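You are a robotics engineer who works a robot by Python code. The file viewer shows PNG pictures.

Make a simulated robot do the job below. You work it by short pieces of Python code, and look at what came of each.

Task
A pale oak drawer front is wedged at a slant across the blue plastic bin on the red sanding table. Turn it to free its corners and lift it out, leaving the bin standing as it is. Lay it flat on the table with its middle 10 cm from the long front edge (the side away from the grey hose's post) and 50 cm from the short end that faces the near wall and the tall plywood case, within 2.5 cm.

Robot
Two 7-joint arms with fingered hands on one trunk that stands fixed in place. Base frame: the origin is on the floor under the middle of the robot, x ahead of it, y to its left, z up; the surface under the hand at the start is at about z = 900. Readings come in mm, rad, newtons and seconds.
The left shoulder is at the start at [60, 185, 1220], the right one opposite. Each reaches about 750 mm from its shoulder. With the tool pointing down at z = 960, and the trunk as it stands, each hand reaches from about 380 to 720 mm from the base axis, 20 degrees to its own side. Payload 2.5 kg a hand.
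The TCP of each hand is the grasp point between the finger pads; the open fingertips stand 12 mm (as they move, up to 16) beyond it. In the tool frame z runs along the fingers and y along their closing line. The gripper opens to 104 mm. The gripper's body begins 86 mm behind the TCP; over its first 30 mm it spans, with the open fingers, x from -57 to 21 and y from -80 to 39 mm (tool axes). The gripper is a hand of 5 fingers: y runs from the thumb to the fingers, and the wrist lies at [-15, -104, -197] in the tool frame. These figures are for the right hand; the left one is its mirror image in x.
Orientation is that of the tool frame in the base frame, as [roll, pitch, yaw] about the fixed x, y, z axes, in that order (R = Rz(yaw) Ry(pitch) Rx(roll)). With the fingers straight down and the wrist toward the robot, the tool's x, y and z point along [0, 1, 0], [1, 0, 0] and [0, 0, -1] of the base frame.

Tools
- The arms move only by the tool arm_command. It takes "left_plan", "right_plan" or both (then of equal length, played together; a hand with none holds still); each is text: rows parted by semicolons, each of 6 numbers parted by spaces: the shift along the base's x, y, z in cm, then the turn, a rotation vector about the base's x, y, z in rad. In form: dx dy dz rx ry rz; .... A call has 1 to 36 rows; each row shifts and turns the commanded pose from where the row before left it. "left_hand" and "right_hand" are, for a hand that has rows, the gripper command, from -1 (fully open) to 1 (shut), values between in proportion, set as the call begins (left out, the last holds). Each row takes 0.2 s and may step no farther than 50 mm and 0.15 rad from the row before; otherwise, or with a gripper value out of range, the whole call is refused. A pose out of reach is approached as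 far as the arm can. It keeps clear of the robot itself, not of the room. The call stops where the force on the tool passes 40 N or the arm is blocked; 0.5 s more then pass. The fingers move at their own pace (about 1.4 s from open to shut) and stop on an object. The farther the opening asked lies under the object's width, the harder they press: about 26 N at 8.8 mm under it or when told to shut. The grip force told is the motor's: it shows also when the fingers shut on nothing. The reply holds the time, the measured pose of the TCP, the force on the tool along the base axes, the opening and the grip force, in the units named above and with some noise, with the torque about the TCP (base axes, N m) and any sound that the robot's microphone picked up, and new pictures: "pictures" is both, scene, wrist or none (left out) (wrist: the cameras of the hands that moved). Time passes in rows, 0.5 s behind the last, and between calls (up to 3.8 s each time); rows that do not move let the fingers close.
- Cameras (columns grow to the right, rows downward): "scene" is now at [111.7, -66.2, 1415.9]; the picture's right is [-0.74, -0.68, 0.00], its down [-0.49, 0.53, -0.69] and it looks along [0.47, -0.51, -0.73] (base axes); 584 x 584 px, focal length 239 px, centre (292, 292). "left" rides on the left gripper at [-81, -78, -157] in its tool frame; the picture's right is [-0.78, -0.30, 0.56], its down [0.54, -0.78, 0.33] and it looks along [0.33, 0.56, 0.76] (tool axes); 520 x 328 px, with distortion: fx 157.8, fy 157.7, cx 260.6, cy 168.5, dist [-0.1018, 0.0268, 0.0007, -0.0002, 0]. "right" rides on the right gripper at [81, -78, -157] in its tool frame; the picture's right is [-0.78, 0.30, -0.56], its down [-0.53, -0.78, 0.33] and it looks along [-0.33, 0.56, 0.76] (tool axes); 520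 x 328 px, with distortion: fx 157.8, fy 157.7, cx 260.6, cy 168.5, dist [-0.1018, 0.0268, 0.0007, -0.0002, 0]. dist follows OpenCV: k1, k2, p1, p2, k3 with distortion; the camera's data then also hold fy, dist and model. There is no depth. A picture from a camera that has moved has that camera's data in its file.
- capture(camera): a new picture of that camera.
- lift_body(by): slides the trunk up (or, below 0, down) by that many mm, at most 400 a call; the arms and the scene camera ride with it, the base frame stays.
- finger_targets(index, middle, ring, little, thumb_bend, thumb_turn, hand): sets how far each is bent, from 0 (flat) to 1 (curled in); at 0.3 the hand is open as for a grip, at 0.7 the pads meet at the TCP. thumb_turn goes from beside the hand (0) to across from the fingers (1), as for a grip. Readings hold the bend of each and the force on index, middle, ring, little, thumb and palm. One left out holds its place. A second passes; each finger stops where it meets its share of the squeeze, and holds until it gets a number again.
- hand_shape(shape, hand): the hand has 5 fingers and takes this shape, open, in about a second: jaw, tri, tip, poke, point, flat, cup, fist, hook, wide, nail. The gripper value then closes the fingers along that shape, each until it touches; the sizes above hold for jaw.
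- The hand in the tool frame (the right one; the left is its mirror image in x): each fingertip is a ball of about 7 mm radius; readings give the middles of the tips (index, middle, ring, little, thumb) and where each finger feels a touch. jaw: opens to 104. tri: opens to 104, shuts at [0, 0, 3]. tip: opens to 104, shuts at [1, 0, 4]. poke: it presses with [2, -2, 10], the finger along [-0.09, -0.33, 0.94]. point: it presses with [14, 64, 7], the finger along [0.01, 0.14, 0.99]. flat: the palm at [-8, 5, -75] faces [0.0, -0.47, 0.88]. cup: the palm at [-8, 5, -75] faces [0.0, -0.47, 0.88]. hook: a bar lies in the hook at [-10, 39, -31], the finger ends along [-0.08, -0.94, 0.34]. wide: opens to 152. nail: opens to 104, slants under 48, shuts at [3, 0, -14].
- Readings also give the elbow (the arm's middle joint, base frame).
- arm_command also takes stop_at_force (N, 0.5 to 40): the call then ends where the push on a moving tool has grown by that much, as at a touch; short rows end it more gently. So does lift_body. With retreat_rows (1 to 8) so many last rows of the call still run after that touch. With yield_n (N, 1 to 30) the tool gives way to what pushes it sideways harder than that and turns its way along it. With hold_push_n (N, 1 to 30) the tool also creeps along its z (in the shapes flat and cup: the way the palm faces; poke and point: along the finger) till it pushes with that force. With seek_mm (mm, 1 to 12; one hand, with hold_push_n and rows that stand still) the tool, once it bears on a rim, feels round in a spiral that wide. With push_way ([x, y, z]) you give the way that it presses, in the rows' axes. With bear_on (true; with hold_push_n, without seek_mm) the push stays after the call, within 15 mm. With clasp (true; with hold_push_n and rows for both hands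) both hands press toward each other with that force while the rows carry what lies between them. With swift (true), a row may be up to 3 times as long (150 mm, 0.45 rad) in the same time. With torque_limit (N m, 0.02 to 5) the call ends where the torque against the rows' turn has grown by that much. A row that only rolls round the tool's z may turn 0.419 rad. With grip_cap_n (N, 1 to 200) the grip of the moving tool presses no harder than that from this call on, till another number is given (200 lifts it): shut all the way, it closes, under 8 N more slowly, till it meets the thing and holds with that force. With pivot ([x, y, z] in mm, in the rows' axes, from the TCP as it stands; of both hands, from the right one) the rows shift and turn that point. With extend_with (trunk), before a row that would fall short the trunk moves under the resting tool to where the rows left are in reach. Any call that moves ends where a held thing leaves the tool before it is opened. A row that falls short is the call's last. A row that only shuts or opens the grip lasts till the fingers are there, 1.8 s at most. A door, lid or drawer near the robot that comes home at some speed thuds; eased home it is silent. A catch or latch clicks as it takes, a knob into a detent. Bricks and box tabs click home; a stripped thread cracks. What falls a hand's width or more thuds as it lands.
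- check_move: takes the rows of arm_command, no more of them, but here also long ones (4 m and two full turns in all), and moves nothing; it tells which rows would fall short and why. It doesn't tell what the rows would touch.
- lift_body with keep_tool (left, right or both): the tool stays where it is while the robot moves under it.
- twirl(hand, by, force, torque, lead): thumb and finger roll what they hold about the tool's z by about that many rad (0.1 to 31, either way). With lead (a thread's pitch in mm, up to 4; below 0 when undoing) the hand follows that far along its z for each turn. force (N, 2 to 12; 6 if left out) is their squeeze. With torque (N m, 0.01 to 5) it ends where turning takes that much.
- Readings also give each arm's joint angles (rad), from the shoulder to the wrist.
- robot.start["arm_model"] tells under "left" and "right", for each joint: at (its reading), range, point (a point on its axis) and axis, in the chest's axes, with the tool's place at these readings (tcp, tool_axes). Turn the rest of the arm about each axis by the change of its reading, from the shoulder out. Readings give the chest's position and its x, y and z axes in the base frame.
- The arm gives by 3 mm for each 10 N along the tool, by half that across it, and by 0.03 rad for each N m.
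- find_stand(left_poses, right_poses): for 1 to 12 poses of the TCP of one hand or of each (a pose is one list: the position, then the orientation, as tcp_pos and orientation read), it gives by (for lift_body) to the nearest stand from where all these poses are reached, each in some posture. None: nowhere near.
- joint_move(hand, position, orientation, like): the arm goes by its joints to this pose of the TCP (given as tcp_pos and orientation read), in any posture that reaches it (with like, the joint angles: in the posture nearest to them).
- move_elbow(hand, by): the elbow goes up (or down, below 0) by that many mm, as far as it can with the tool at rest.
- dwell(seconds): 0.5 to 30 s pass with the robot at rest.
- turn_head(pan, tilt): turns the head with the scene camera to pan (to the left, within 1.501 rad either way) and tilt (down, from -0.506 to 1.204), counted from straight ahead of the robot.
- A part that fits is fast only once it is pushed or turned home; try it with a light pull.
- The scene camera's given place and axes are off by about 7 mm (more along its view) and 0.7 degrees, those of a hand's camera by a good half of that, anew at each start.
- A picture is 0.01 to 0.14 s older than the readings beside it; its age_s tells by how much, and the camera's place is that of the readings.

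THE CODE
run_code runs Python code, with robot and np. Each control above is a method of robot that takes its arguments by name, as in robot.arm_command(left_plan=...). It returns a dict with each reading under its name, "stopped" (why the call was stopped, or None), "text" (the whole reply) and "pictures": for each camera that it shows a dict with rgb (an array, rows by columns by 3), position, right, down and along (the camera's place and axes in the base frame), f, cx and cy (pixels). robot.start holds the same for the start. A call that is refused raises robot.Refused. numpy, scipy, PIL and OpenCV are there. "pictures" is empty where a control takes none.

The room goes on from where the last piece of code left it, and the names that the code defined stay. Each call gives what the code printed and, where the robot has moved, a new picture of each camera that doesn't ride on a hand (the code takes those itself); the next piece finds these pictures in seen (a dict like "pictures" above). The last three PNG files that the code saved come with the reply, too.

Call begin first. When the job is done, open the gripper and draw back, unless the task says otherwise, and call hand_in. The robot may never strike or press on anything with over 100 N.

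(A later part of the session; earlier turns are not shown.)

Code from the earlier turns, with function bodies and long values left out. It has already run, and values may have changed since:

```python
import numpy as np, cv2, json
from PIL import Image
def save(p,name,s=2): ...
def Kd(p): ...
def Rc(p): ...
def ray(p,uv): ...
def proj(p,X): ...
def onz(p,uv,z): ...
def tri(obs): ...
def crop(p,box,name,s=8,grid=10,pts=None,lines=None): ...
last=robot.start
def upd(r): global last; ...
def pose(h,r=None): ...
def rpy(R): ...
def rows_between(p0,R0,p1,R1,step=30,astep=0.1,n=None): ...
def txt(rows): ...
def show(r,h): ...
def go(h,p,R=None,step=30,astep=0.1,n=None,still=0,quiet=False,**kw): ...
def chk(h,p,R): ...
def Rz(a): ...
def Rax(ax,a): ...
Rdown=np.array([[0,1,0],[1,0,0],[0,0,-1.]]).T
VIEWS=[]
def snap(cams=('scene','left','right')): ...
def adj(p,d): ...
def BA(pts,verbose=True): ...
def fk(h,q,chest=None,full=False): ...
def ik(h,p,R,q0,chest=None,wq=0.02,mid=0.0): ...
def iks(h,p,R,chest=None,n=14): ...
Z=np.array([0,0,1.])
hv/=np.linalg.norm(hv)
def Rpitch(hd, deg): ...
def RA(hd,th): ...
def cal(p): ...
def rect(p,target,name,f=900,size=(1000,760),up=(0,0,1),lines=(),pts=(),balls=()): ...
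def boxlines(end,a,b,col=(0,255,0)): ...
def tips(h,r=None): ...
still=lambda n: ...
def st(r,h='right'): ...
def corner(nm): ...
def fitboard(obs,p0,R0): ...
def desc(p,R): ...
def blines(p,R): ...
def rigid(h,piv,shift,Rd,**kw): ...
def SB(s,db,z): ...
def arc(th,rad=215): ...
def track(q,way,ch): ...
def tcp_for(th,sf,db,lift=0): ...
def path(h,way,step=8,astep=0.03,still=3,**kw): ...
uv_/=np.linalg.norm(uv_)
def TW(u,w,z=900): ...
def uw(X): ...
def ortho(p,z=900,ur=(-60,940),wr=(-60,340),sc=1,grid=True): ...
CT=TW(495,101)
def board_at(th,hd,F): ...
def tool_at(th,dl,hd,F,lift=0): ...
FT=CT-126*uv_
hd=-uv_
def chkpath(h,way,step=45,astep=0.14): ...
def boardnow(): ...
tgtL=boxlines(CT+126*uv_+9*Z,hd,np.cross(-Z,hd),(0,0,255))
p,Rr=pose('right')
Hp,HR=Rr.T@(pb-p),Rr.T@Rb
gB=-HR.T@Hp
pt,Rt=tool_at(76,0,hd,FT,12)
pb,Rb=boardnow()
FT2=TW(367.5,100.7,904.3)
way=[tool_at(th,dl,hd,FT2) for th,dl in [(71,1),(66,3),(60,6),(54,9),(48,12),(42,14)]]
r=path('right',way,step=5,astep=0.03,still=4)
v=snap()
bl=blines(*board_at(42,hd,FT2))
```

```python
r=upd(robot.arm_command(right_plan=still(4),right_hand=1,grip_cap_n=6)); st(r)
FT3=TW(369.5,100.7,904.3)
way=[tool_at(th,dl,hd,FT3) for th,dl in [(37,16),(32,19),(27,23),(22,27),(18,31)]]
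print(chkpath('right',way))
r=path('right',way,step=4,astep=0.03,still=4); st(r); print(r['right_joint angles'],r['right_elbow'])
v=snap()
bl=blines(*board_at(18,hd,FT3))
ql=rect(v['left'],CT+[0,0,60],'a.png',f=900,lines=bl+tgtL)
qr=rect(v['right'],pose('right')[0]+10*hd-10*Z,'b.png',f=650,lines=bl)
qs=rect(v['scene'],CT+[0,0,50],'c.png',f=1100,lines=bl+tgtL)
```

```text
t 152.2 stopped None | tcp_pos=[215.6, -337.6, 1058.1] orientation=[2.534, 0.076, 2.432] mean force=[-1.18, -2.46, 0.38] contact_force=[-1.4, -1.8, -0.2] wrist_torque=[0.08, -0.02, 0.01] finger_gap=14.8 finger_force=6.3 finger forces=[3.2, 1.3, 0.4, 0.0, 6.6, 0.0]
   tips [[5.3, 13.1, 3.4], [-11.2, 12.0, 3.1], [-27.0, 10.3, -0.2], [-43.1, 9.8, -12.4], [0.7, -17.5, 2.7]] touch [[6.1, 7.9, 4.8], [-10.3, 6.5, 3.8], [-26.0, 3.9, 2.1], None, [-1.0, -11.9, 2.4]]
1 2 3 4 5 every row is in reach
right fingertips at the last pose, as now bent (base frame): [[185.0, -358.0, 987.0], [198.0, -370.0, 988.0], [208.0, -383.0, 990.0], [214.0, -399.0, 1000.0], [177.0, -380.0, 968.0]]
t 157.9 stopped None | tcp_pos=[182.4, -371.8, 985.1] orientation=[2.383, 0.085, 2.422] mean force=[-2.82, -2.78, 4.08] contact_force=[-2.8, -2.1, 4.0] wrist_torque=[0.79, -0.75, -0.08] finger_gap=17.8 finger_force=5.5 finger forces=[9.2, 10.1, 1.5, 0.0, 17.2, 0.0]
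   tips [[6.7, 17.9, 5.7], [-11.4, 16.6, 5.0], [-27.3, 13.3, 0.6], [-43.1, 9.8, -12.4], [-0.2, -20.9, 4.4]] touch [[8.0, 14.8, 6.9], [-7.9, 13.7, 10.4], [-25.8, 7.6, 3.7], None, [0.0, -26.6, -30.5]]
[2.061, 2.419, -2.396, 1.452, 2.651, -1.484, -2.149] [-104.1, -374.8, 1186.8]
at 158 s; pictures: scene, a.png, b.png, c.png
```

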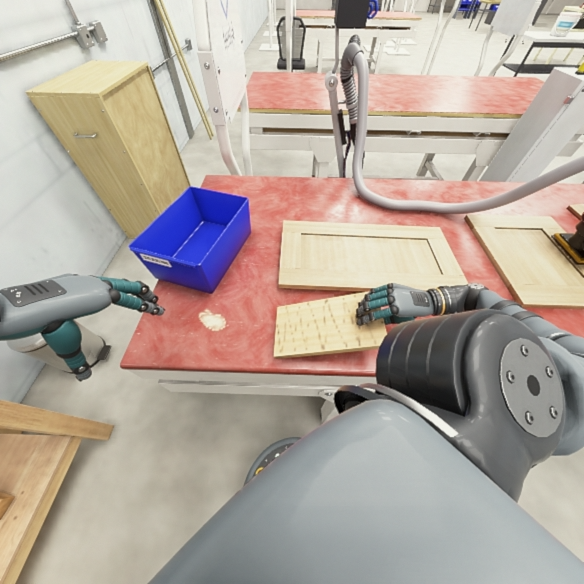

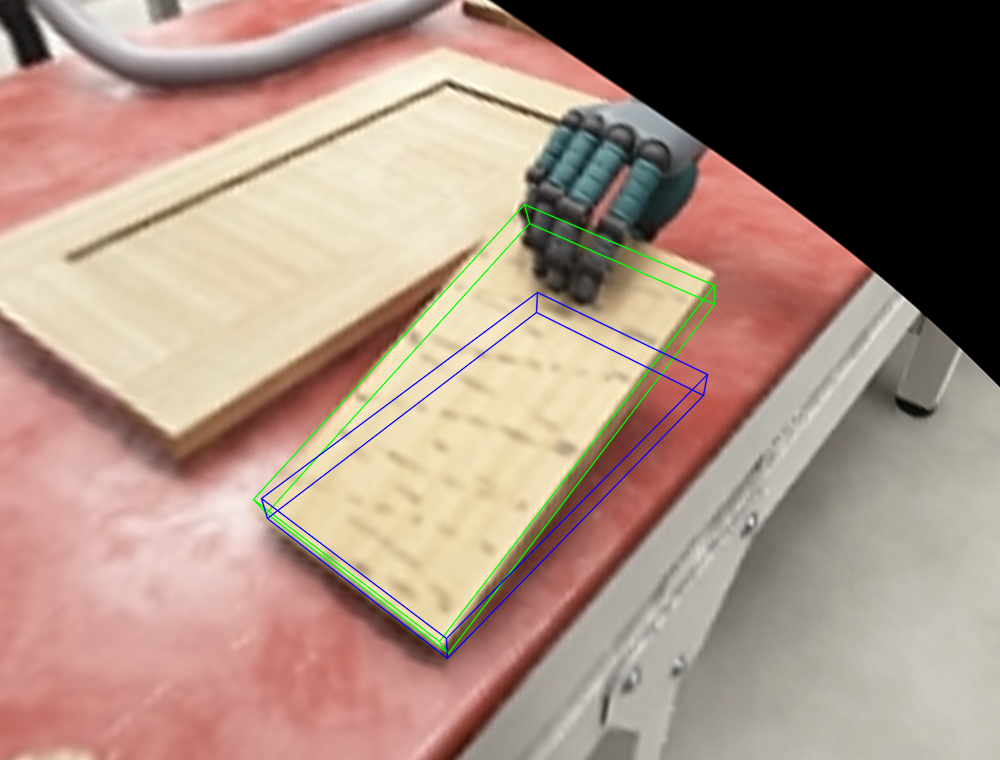

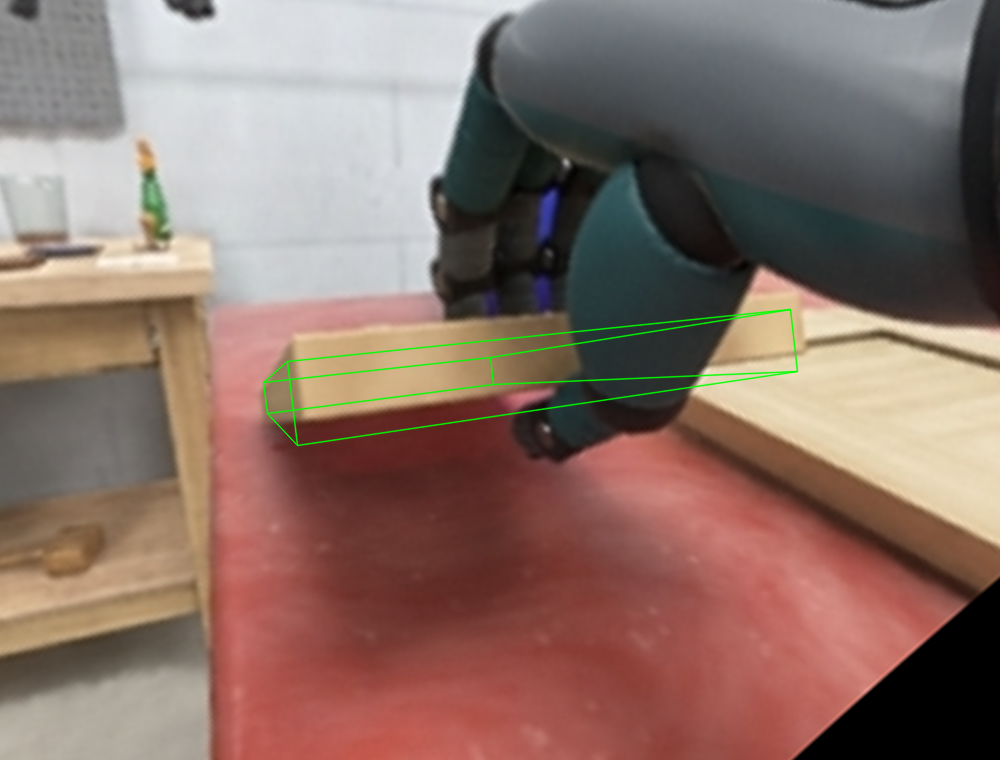

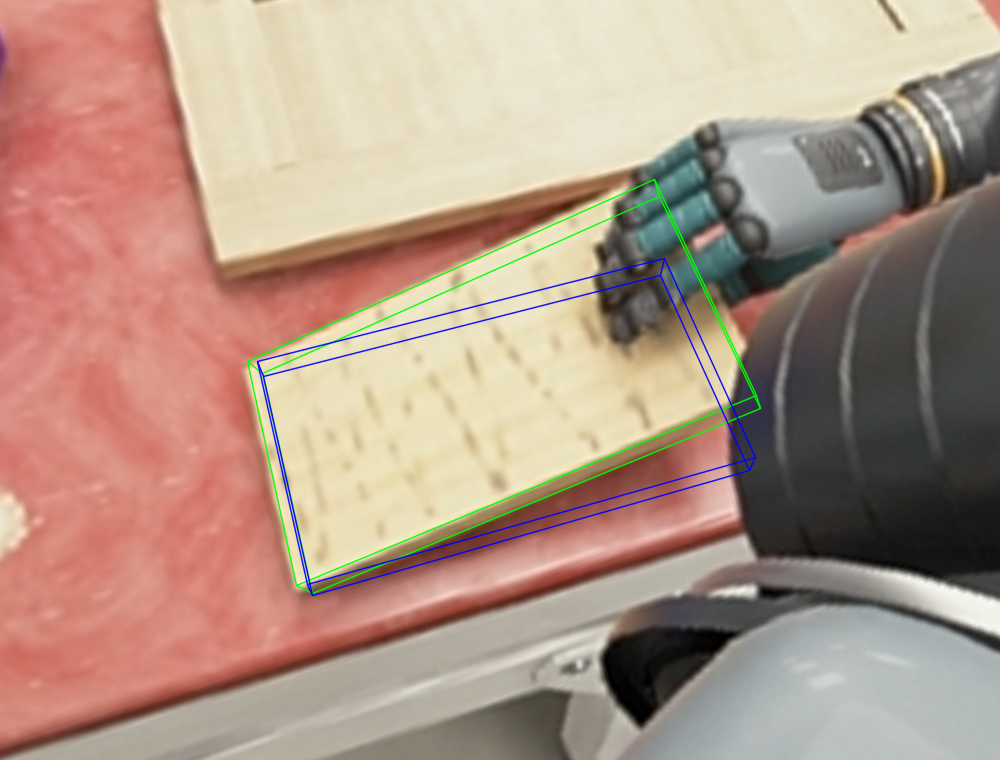

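```python
print(last['right_bend'])
r=upd(robot.finger_targets(index=0.55,middle=0.55,ring=0.55,little=0.55,hand='right')); st(r); print(r['right_bend'])
r=upd(robot.finger_targets(index=0.35,middle=0.35,ring=0.35,little=0.35,hand='right')); st(r); print(r['right_bend'])
r=upd(robot.dwell(seconds=0.8)); st(r); print(tips('right'))
v=snap()
qr=rect(v['right'],pose('right')[0]+10*hd-10*Z,'b.png',f=650,lines=bl,balls=tips('right'))
ql=rect(v['left'],CT+[0,0,60],'a.png',f=900,lines=bl+tgtL)
```

```text
[0.61, 0.62, 0.66, 0.69, 0.63, 1.0]
t 159.2 stopped None | tcp_pos=[183.7, -370.8, 981.8] orientation=[2.417, 0.082, 2.425] mean force=[-1.33, -1.57, 0.01] contact_force=[0.2, -1.3, -2.0] wrist_torque=[0.04, -0.02, 0.0] finger_gap=35.1 finger_force=1.0 finger forces=[0.0, 0.0, 0.0, 0.1, 2.2, 0.0]
   tips [[6.9, 24.9, 6.0], [-12.2, 25.0, 5.2], [-26.1, 20.0, 0.3], [-43.1, 21.7, -12.2], [-0.4, -23.7, 4.0]] touch [None, None, None, None, [0.0, -26.4, -31.0]]
[0.55, 0.56, 0.61, 0.6, 0.61, 1.0]
t 160.5 stopped None | tcp_pos=[183.8, -370.8, 981.8] orientation=[2.418, 0.081, 2.428] mean force=[-1.16, -0.76, -1.52] contact_force=[-0.7, -1.0, -1.7] wrist_torque=[0.09, -0.05, 0.0] finger_gap=55.9 finger_force=1.6 finger forces=[0.0, 0.0, 0.0, 0.1, 2.2, 0.0]
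   tips [[4.8, 43.1, 4.6], [-10.6, 39.2, 6.2], [-27.6, 35.1, 3.0], [-39.1, 38.4, -12.2], [0.0, -27.3, 5.3]] touch [None, None, None, None, [-0.3, -26.9, -30.1]]
[0.41, 0.45, 0.48, 0.49, 0.61, 1.0]
t 161.3 stopped None | tcp_pos=[183.8, -370.8, 981.8] orientation=[2.414, 0.082, 2.425] mean force=[-0.98, -0.49, -1.63] contact_force=[-1.5, -0.7, -2.0] wrist_torque=[0.03, -0.02, 0.01] finger_gap=66.6 finger_force=1.1 finger forces=[0.0, 0.0, 0.0, 0.0, 2.1, 0.0]
   tips [[5.5, 51.7, 3.9], [-10.9, 46.8, 5.9], [-26.9, 46.3, 1.5], [-40.4, 41.4, -13.5], [-0.8, -28.5, 4.6]] touch [None, None, None, None, [0.4, -28.0, -30.5]]
[[ 204.785 -334.438 1012.716]
 [ 215.874 -347.186 1009.322]
 [ 225.548 -359.989 1013.576]
 [ 226.247 -378.68  1022.598]
 [ 173.814 -386.27   959.551]]
at 161 s; pictures: scene, b.png, a.png
```

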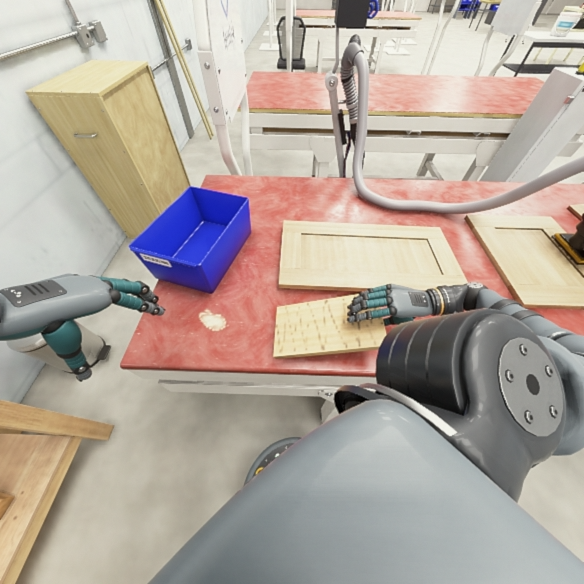

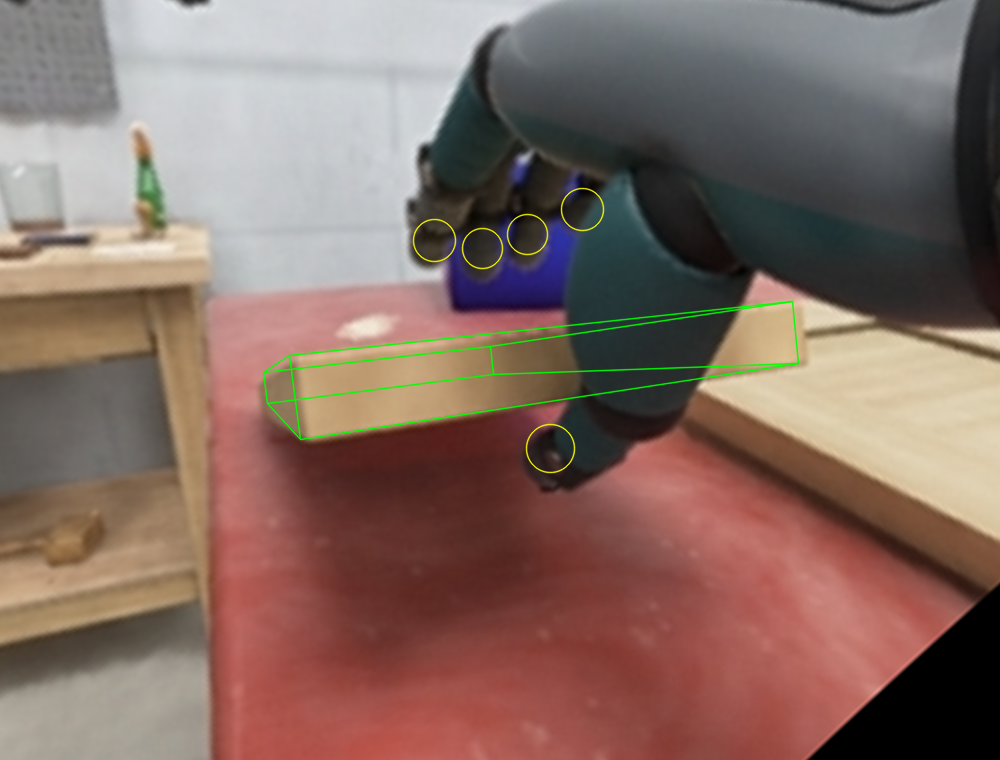

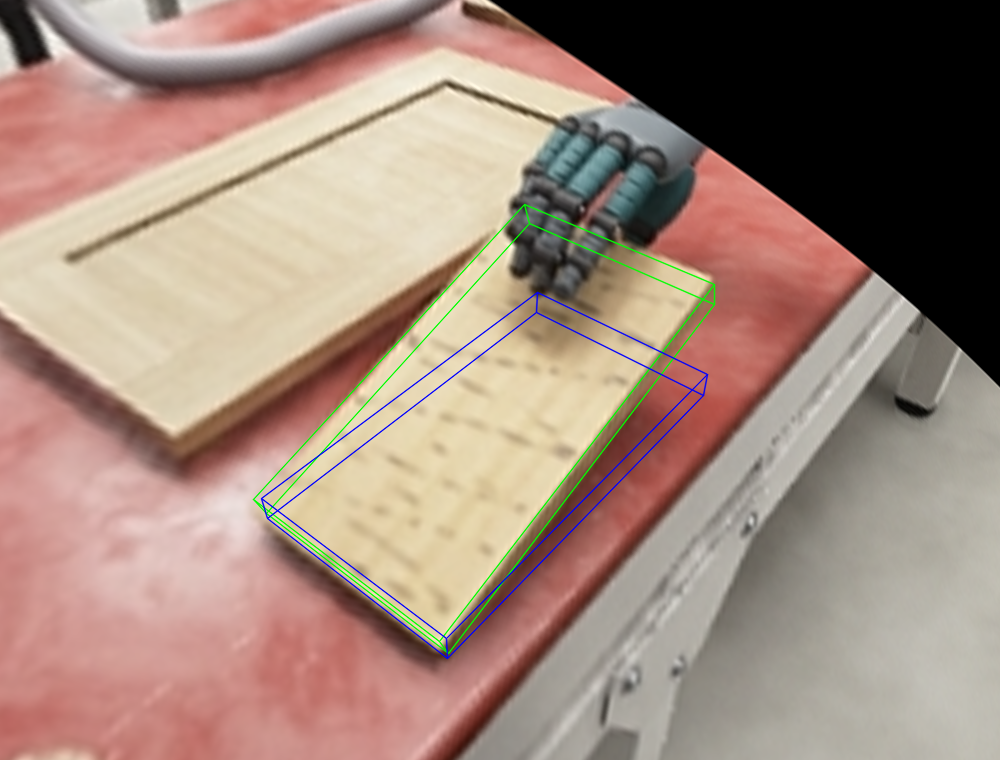

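```python
p,Rr=pose('right'); cT=np.array([0,-28,-30.5]); c0=p+Rr@cT; print(uw(c0))
bb=np.cross(-Z,hd)
Foot=TW(370,uw(c0)[1],903); rad=np.linalg.norm(c0-Foot); th0=np.degrees(np.arcsin((c0-Foot)[2]/rad)); print(rad,th0)
pit0=np.degrees(np.arcsin(-Rr[2,2]))
way=[]
for t in np.linspace(0,1,5)[1:]:
    th=np.radians(th0+(10.7-th0)*t); c=Foot+rad*(np.cos(th)*uv_+np.sin(th)*Z); Rn=Rax(-bb,(54-pit0)*t)@Rr
    way.append((c-Rn@cT,Rn))
print(way[-1][0]+way[-1][1]@[0,-28.5,4.6])
r=path('right',way,step=3,astep=0.02,still=4,stop_at_force=5); st(r); print(r['right_joint angles'],tips('right')[4])
v=snap()
qr=rect(v['right'],pose('right')[0]+10*hd-10*Z,'b.png',f=650,lines=tgtL,balls=tips('right'))
ql=rect(v['left'],CT+[0,0,60],'a.png',f=900,lines=tgtL)
```

```text
[613.548  98.962 985.941]
257.2837237061671 18.80634532973834
[ 164.581 -394.233  922.081]
t 165.6 stopped None | tcp_pos=[175.2, -377.9, 940.8] orientation=[2.516, 0.076, 2.442] mean force=[-0.81, -0.77, -2.23] contact_force=[-0.9, -1.1, -1.9] wrist_torque=[0.04, -0.05, -0.04] finger_gap=77.7 finger_force=1.2 finger forces=[0.0, 0.0, 0.0, 0.0, 2.3, 0.1]
   tips [[5.8, 52.9, 4.3], [-10.9, 52.3, 3.6], [-26.6, 52.8, -0.4], [-40.4, 41.4, -13.5], [-2.7, -40.0, 5.6]] touch [None, None, None, None, [-3.4, -34.9, -10.7]]
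[2.098, 2.395, -2.471, 1.393, 2.543, -1.421, -2.183] [ 160.117 -403.3    913.123]
at 166 s; pictures: scene, b.png, a.png
```

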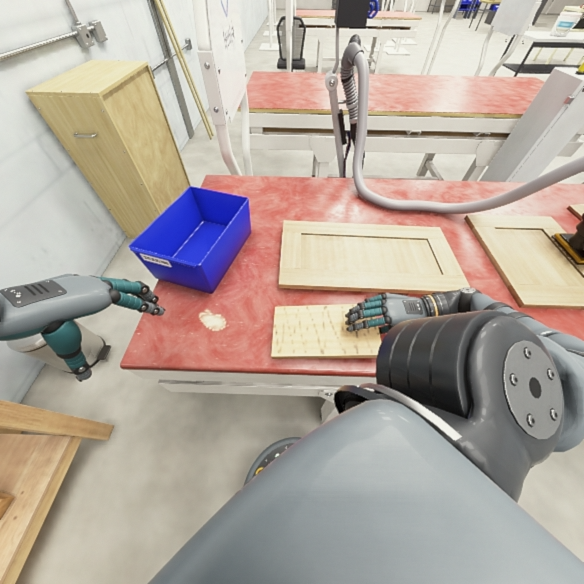

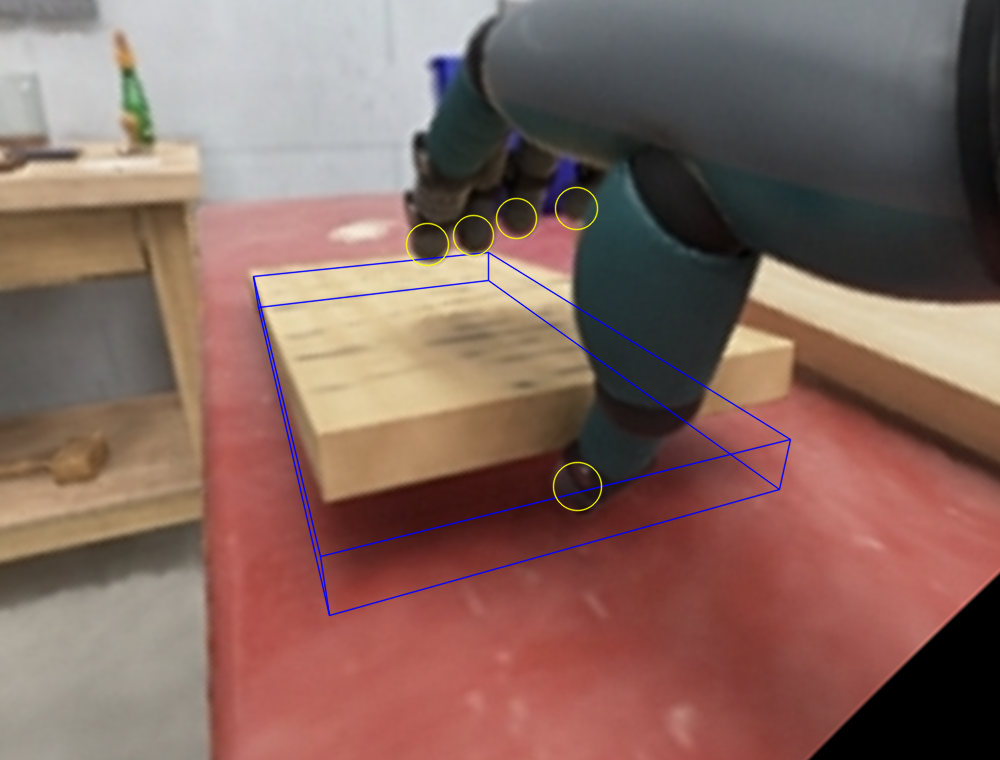

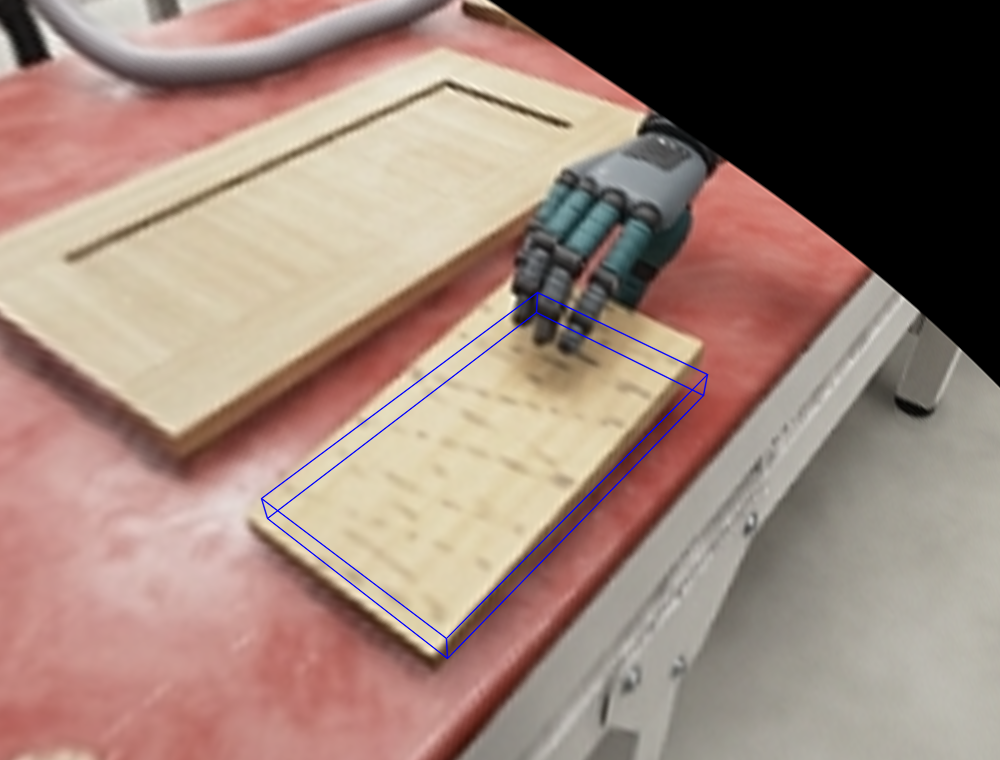

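```python
r=upd(robot.dwell(seconds=0.6)); st(r); print(tips('right')[4])
for i in range(3):
    r=upd(robot.arm_command(right_plan=txt([np.r_[uv_*0.07,0,0,0]]*8+[np.zeros(6)]*3))); st(r); print(uw(tips('right')[4]))
    if r['right_finger forces'][4]<0.4: break
v=snap()
qr=rect(v['right'],pose('right')[0]+10*hd-10*Z,'b.png',f=650,lines=tgtL,balls=tips('right'))
ql=rect(v['left'],CT+[0,0,60],'a.png',f=900,lines=tgtL)
```

```text
t 166.2 stopped None | tcp_pos=[175.2, -378.0, 940.8] orientation=[2.516, 0.076, 2.442] mean force=[-0.76, -0.27, -2.17] contact_force=[-0.9, -0.4, -2.7] wrist_torque=[0.05, -0.03, 0.02] finger_gap=80.2 finger_force=0.8 finger forces=[0.0, 0.0, 0.0, 0.1, 2.3, 0.0]
   tips [[5.8, 52.9, 4.3], [-10.9, 52.3, 3.6], [-26.6, 52.8, -0.4], [-40.4, 41.4, -13.5], [-3.2, -42.2, 5.0]] touch [None, None, None, None, [-3.7, -35.9, -7.4]]
[ 159.171 -405.393  912.362]
t 169.1 stopped None | tcp_pos=[171.6, -382.8, 940.5] orientation=[2.519, 0.075, 2.444] mean force=[-0.04, -0.16, 0.21] contact_force=[-0.1, 1.1, -0.1] wrist_torque=[0.01, -0.03, -0.02] finger_gap=83.1 finger_force=0.1 finger forces=[0.0, 0.1, 0.0, 0.1, 0.0, 0.0]
   tips [[5.8, 52.9, 4.3], [-10.9, 52.3, 3.6], [-26.6, 52.8, -0.4], [-40.4, 41.4, -13.5], [-4.2, -45.0, 4.3]] touch None
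[622.838 105.784 911.164]
at 169 s; pictures: scene, b.png, a.png
```

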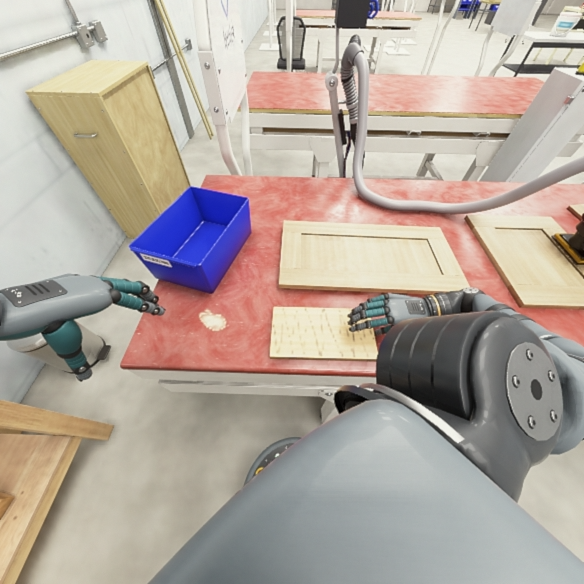

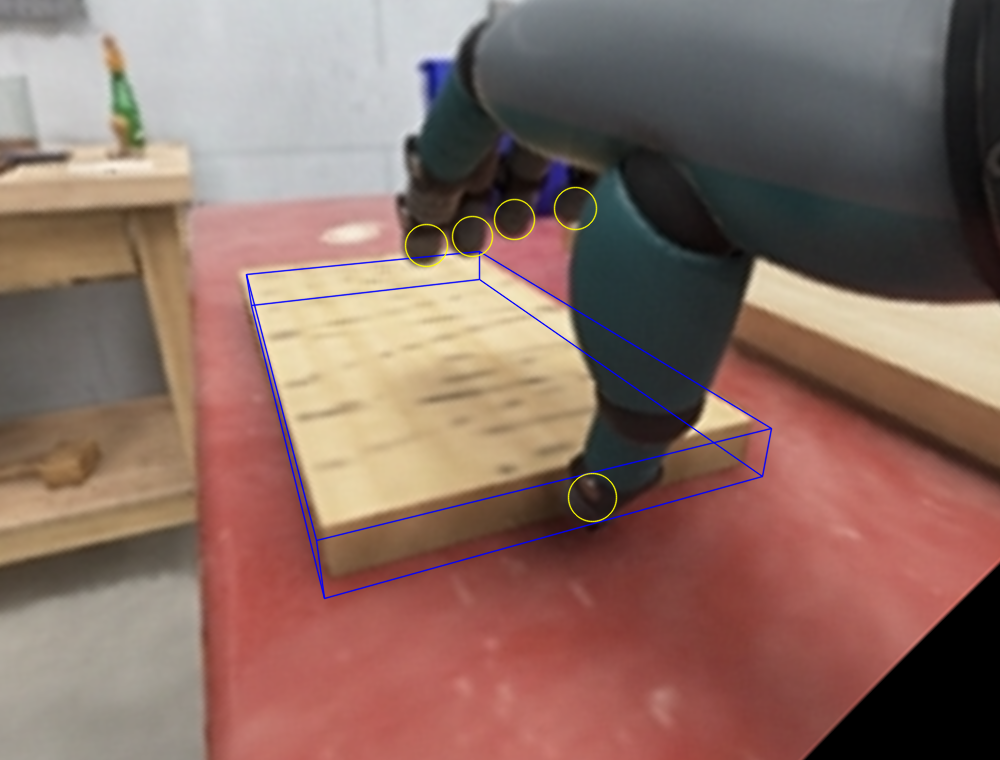

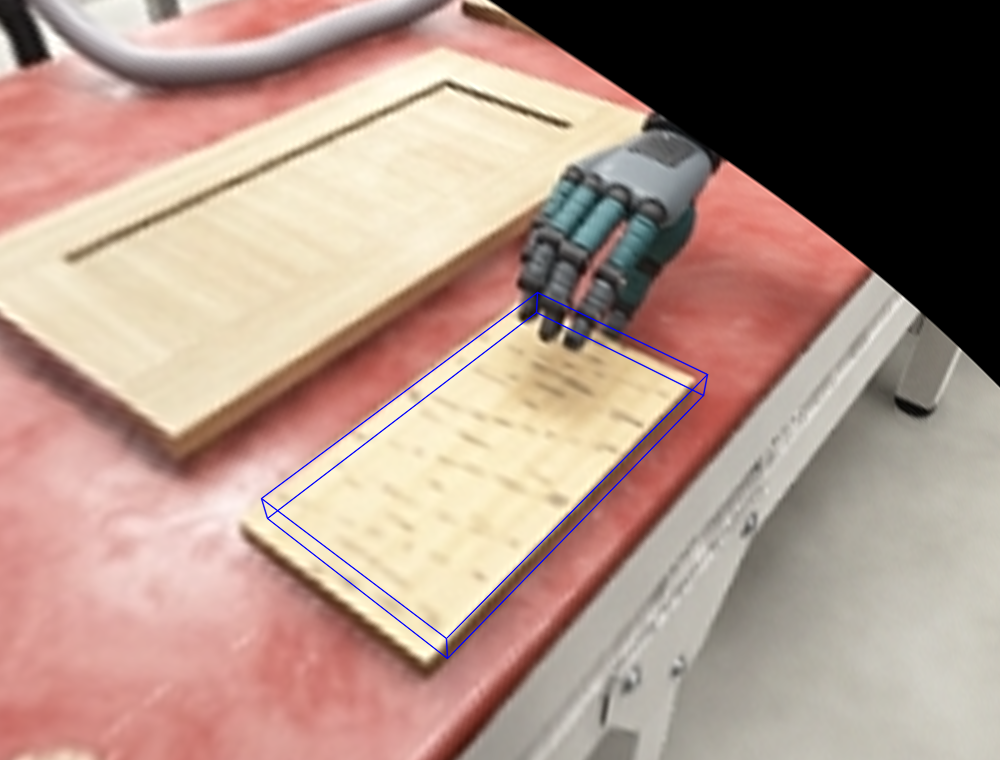

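```python
p,Rr=pose('right')
r=path('right',[(p+10*uv_+8*Z,Rr),(p+10*uv_+90*Z,Rr)],step=8,still=1); st(r)
w2=[(TW(560,130,1130),Rpitch(hv,80)),(np.array([400,-330,1180.]),Rdown)]
print(chkpath('right',w2))
r=path('right',w2,step=20,astep=0.06,still=2); st(r); print(r['right_joint angles'])
r=upd(robot.hand_shape(shape='jaw',hand='right'))
v=snap()
Image.fromarray(np.vstack([ortho(v[c],z=920) for c in ('scene','left','right')])).save('a.png')
```

```text
t 172.0 stopped None | tcp_pos=[165.6, -390.6, 1031.6] orientation=[2.521, 0.076, 2.442] mean force=None contact_force=[-0.3, -0.4, -0.8] wrist_torque=[0.0, -0.03, 0.03] finger_gap=83.1 finger_force=0.0 finger forces=[0.0, 0.0, 0.0, 0.0, 0.1, 0.1]
   tips [[5.8, 52.9, 4.3], [-10.9, 52.3, 3.6], [-26.6, 52.8, -0.4], [-40.4, 41.4, -13.5], [-4.2, -45.0, 4.3]] touch None
5 10 every row is in reach
right fingertips at the last pose, as now bent (base frame): [[453.0, -323.0, 1176.0], [453.0, -340.0, 1176.0], [453.0, -356.0, 1180.0], [441.0, -369.0, 1194.0], [355.0, -334.0, 1176.0]]
t 176.7 stopped None | tcp_pos=[400.2, -329.1, 1180.9] orientation=[-3.136, 0.002, 1.566] mean force=[0.27, 0.27, 0.06] contact_force=[-0.4, -0.2, 0.2] wrist_torque=[0.01, 0.01, 0.0] finger_gap=83.1 finger_force=0.0 finger forces=[0.1, 0.0, 0.0, 0.0, 0.0, 0.0]
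   tips [[5.8, 52.9, 4.3], [-10.9, 52.3, 3.6], [-26.6, 52.8, -0.4], [-40.4, 41.4, -13.5], [-4.2, -45.0, 4.3]] touch None
[0.099, 2.365, -0.269, 2.103, 1.974, -0.503, 0.421]
at 178 s; pictures: scene, a.png
```

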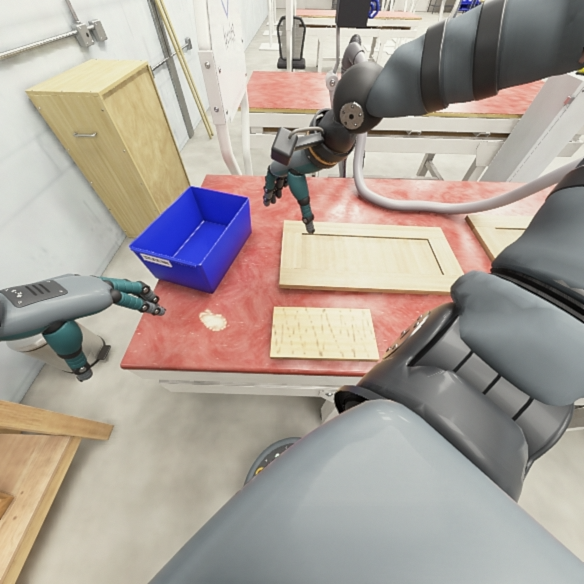

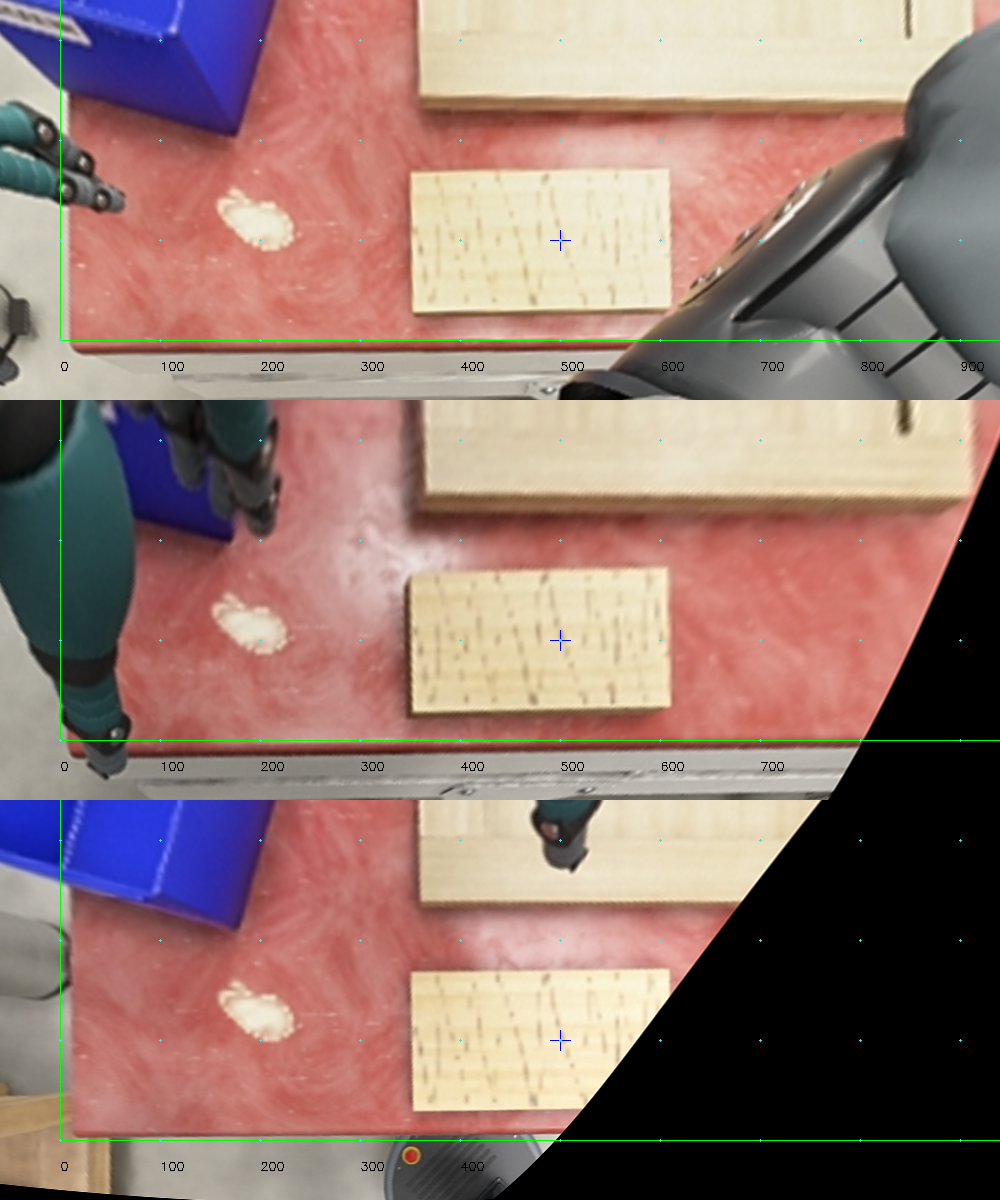

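```python
r=go('left',[612,125,1120],Rz(-20)@Rdown,still=2,quiet=True)
v=snap(('left',)); print(uw(cal(v['left'])['position']))
ims=[ortho(q,z=902,ur=(-50,250),wr=(-40,260),sc=1.6) for q in (v['left'],VIEWS[3],VIEWS[1],VIEWS[-2])]
Image.fromarray(np.vstack([np.hstack(ims[:2]),np.hstack(ims[2:])])).save('a.png')
```

```text
[  23.915   10.566 1276.431]
at 180 s; pictures: scene, a.png
```

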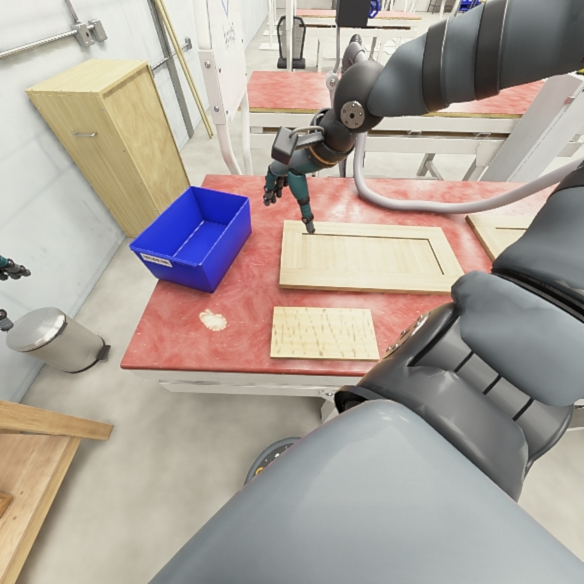

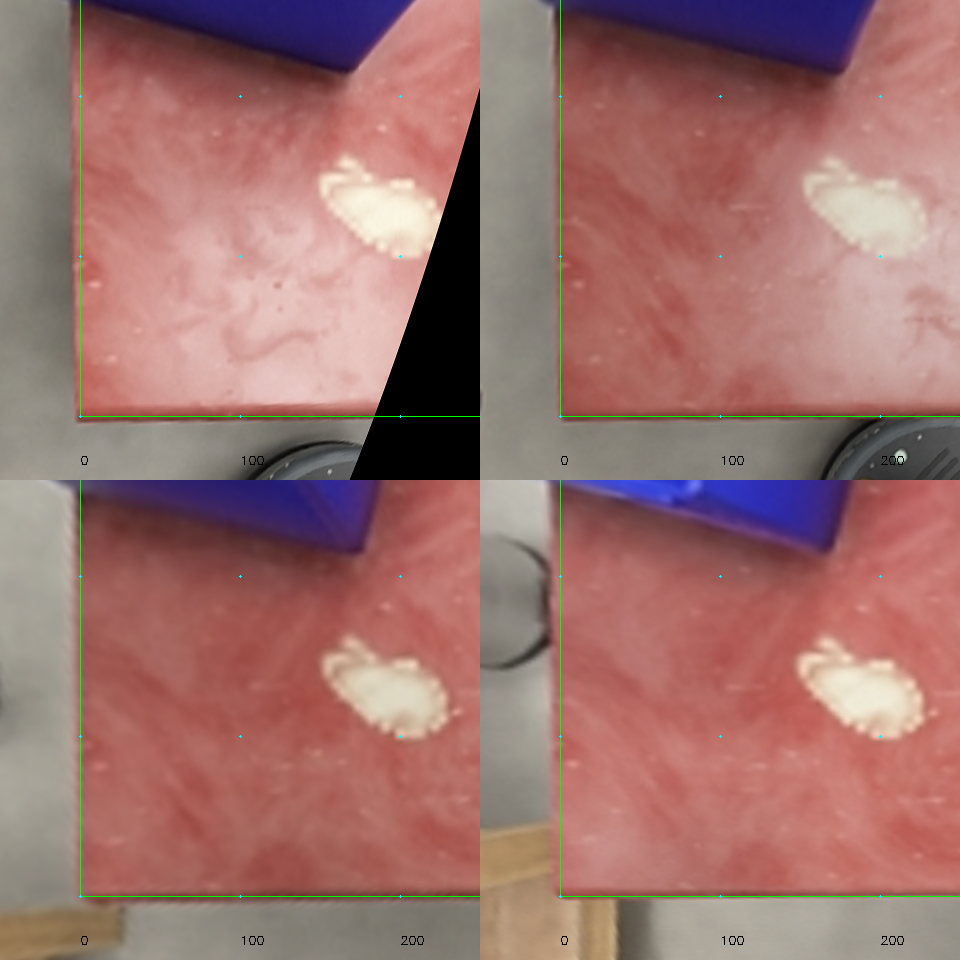

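```python
Rp=Rpitch(hd,110)
r=upd(robot.arm_command(right_plan=still(2),right_hand=-0.6,grip_cap_n=200)); print(r['right_fingertips'])
ft=np.array(r['right_fingertips'])[:3].mean(0)
def push_pose(u,z): return TW(u,99.5,z)-Rp@ft
way=[(push_pose(325,1040),Rp),(push_pose(325,935),Rp)]
print(chkpath('right',way+[(push_pose(325,914),Rp),(push_pose(362,914),Rp)]))
r=path('right',way,step=12,astep=0.05,still=2); st(r); print(np.array([uw(t) for t in tips('right')]))
v=snap(('scene','right'))
qs=rect(v['scene'],CT+[0,0,50],'c.png',f=1100,balls=tips('right'))
```

```text
[[5.6, 49.5, 4.3], [-10.2, 49.6, 4.4], [-26.0, 49.1, -0.5], [-41.7, 46.8, -14.6], [1.2, -49.1, 2.6]]
7 10 11 12 every row is in reach
right fingertips at the last pose, as now bent (base frame): [[323.0, -215.0, 914.0], [335.0, -227.0, 914.0], [347.0, -237.0, 917.0], [360.0, -246.0, 932.0], [261.0, -283.0, 948.0]]
t 187.5 stopped None | tcp_pos=[321.9, -223.5, 953.2] orientation=[-2.8, 0.001, 2.345] mean force=[0.28, -0.3, 0.01] contact_force=[0.8, 0.0, 0.0] wrist_torque=[-0.06, -0.02, 0.0] finger_gap=84.0 finger_force=0.1 finger forces=[0.1, 0.0, 0.0, 0.0, 0.1, 0.1]
   tips [[5.6, 49.5, 4.3], [-10.2, 49.6, 4.4], [-26.0, 49.1, -0.5], [-41.7, 46.8, -14.6], [-0.3, -48.2, 3.3]] touch None
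[[325.49   82.445 932.561]
 [325.472  98.246 932.449]
 [324.345 114.044 937.249]
 [321.831 129.737 951.321]
 [417.226  88.063 966.237]]
at 188 s; pictures: scene, c.png
```

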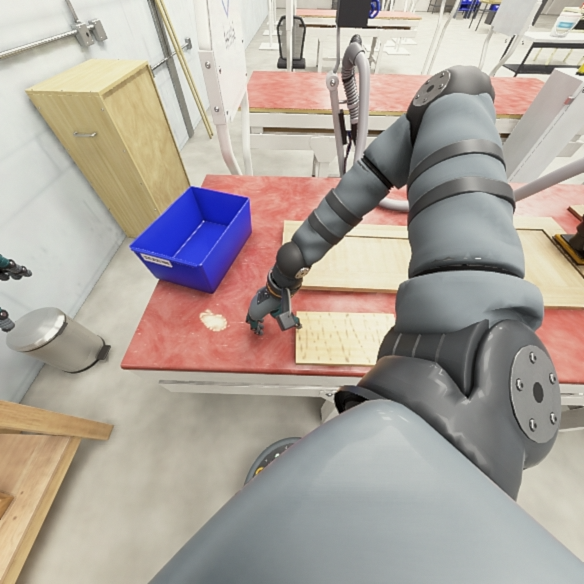

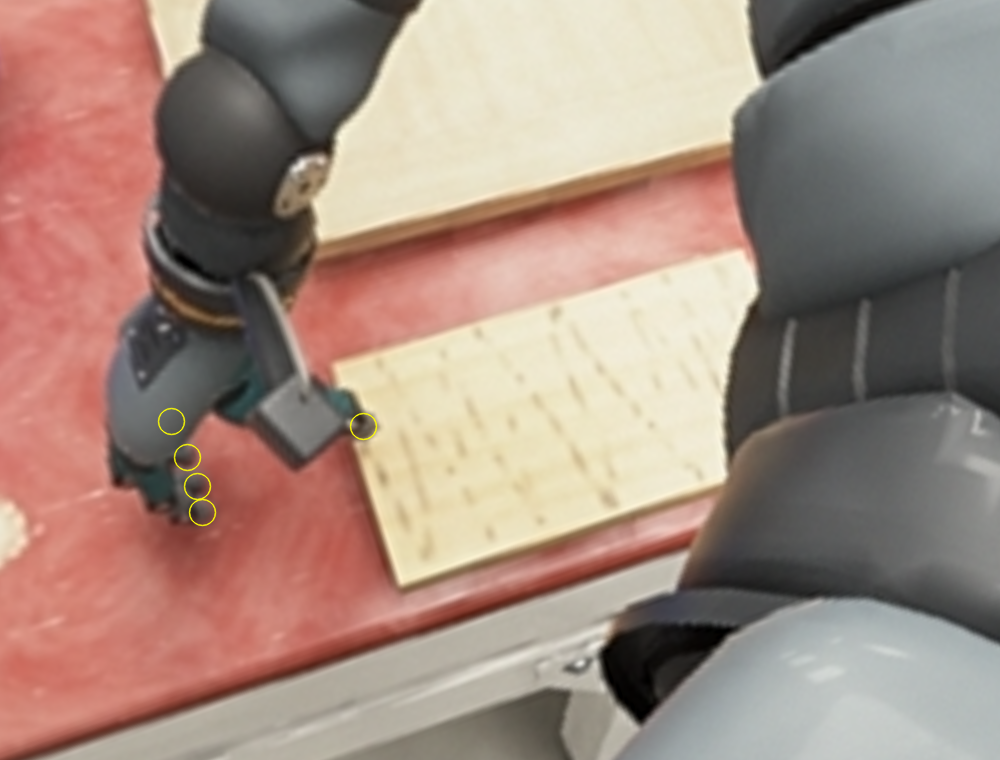

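```python
print(r['text'])
Image.fromarray(np.vstack([ortho(q,z=920) for q in (v['scene'],v['right'],seen['scene']|{'cam':'scene'})])).save('a.png')
save(v['right'],'b.png')
```

```text
time_s: 187.5
left_tcp_pos: [612.6, 124.6, 1119.4]
left_orientation: [-3.138, 0.0, 1.219]
left_contact_force: [0.4, -0.5, 0.2]
left_mean force: [0.34, -0.09, 0.26]
left_wrist_torque: [0.01, -0.01, -0.02]
left_finger_gap: 104.0
left_finger_force: 0.1
left_shape: jaw
left_bend: [0.3, 0.3, 0.3, 0.3, 0.3, 0.97]
left_finger forces: [0.0, 0.0, 0.1, 0.0, 0.1, 0.0]
left_fingertips: [[-5.5, 57.3, 2.6], [11.8, 58.8, 4.4], [28.5, 60.7, -0.7], [43.3, 56.7, -19.3], [-0.1, -58.9, 2.1]]
left_joint angles: [1.447, 0.536, -1.225, 1.206, 1.185, -1.173, 0.295]
left_elbow: [299.8, 307.3, 1264.1]
right_tcp_pos: [321.9, -223.5, 953.2]
right_orientation: [-2.8, 0.001, 2.345]
right_contact_force: [0.8, 0.0, 0.0]
right_mean force: [0.28, -0.3, 0.01]
right_wrist_torque: [-0.06, -0.02, 0.0]
right_finger_gap: 84.0
right_finger_force: 0.1
right_shape: jaw
right_bend: [0.38, 0.38, 0.38, 0.42, 0.38, 0.98]
right_finger forces: [0.1, 0.0, 0.0, 0.0, 0.1, 0.1]
right_fingertips: [[5.6, 49.5, 4.3], [-10.2, 49.6, 4.4], [-26.0, 49.1, -0.5], [-41.7, 46.8, -14.6], [-0.3, -48.2, 3.3]]
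right_joint angles: [-0.969, 2.251, 0.258, 2.173, 1.178, -0.421, 0.536]
right_elbow: [216.9, -390.8, 1369.7]
right joints allow a turn about the tool's z of: [0.873, 0.0]
trunk travel left (down, up): [-845.0, 5.0]
chest position: [6.3, -0.7, 1290.2]
chest axes: [[1.0, 0.0, -0.0042], [0.0, 1.0, 0.0006], [0.0042, -0.0006, 1.0]]
head pan, tilt: [-0.749, 0.949]
at 188 s; pictures: a.png, b.png
```

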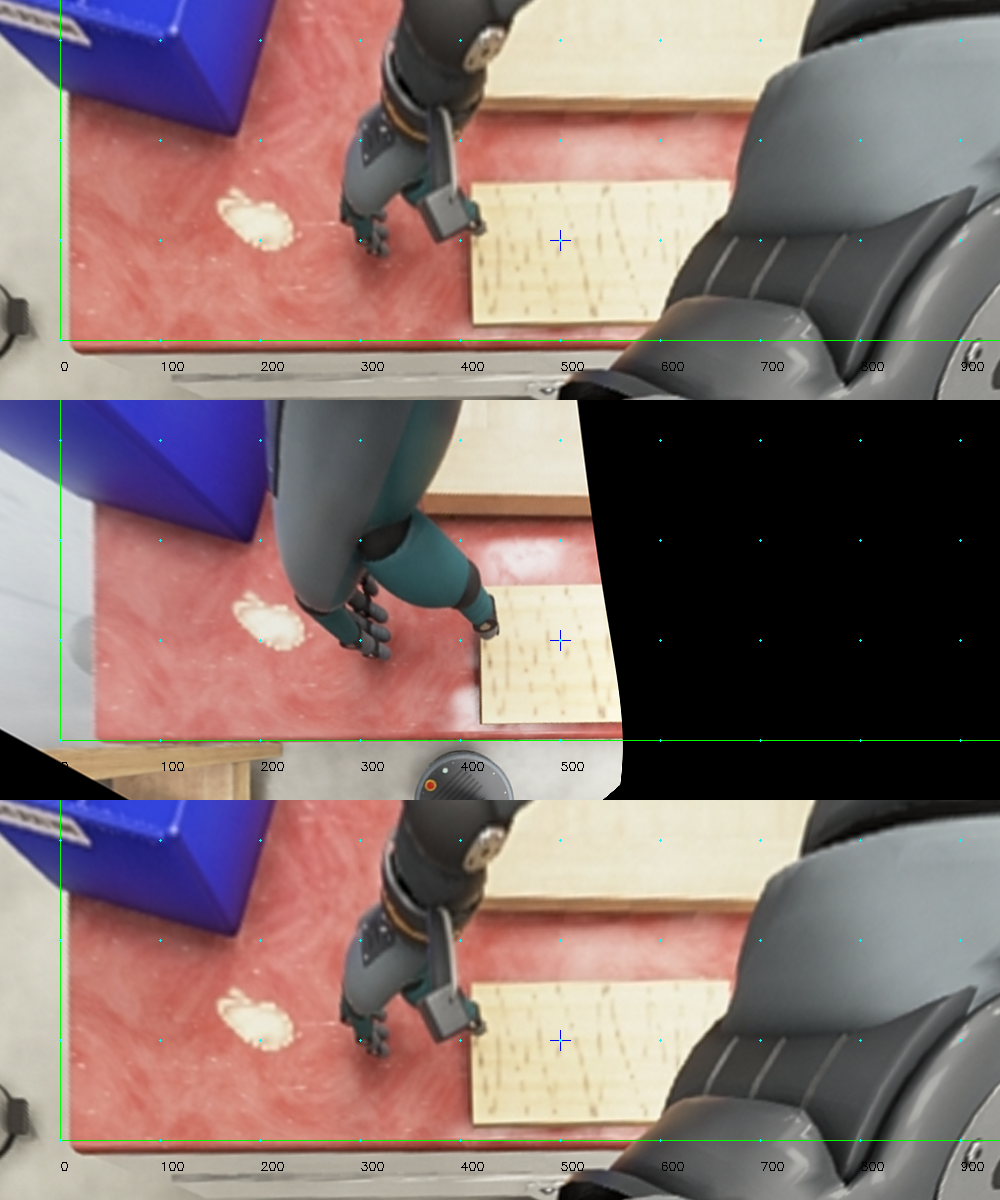

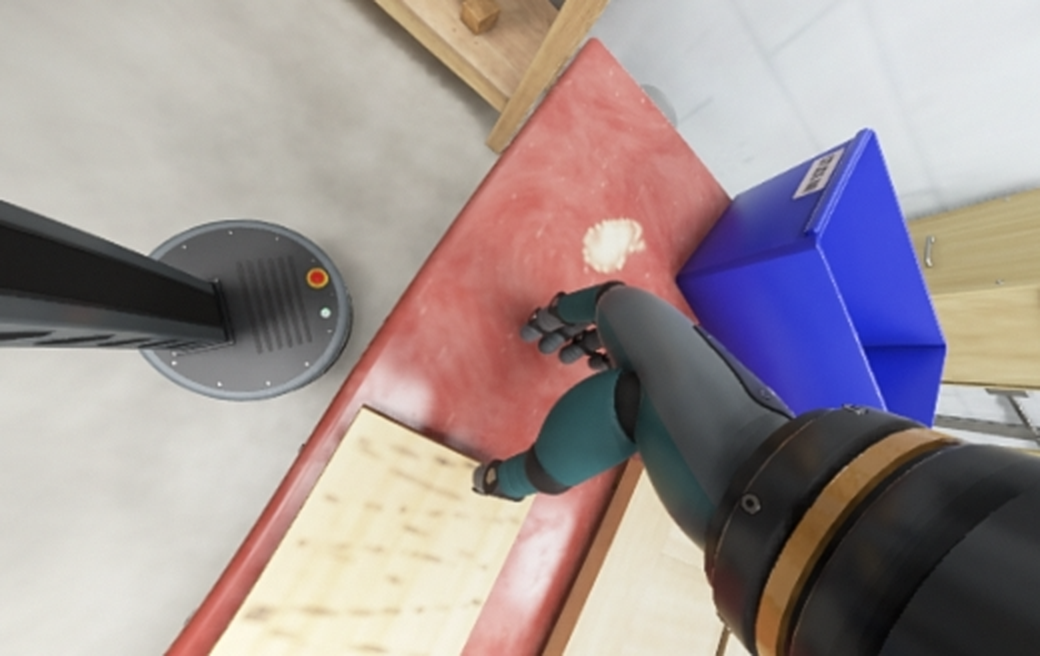

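```python
p,Rr=pose('right')
r=path('right',[(p+[0,0,90],Rr),(np.array([400,-330,1180.]),Rdown)],step=15,astep=0.05,still=2); st(r); print(r['right_joint angles'])
r=go('left',[480,60,1170],Rz(-50)@Rdown,quiet=True)
r=go('left',[370,0,1150],Rz(-80)@Rdown,still=2,quiet=True)
r=upd(robot.dwell(seconds=3))
v=snap()
Image.fromarray(np.vstack([ortho(v[c],z=920) for c in ('scene','left','right')])).save('a.png')
```

```text
t 193.5 stopped None | tcp_pos=[400.1, -331.2, 1179.7] orientation=[-3.14, -0.002, 1.576] mean force=[-0.02, 0.06, 0.16] contact_force=[0.1, 0.1, 1.0] wrist_torque=[-0.02, -0.01, -0.01] finger_gap=84.0 finger_force=0.0 finger forces=[0.0, 0.0, 0.0, 0.1, 0.0, 0.0]
   tips [[5.6, 49.5, 4.3], [-10.2, 49.6, 4.4], [-26.0, 49.1, -0.5], [-41.7, 46.8, -14.6], [-0.3, -48.2, 3.3]] touch None
[0.166, 2.232, -0.244, 2.108, 1.836, -0.625, 0.482]
at 200 s; pictures: scene, a.png
```

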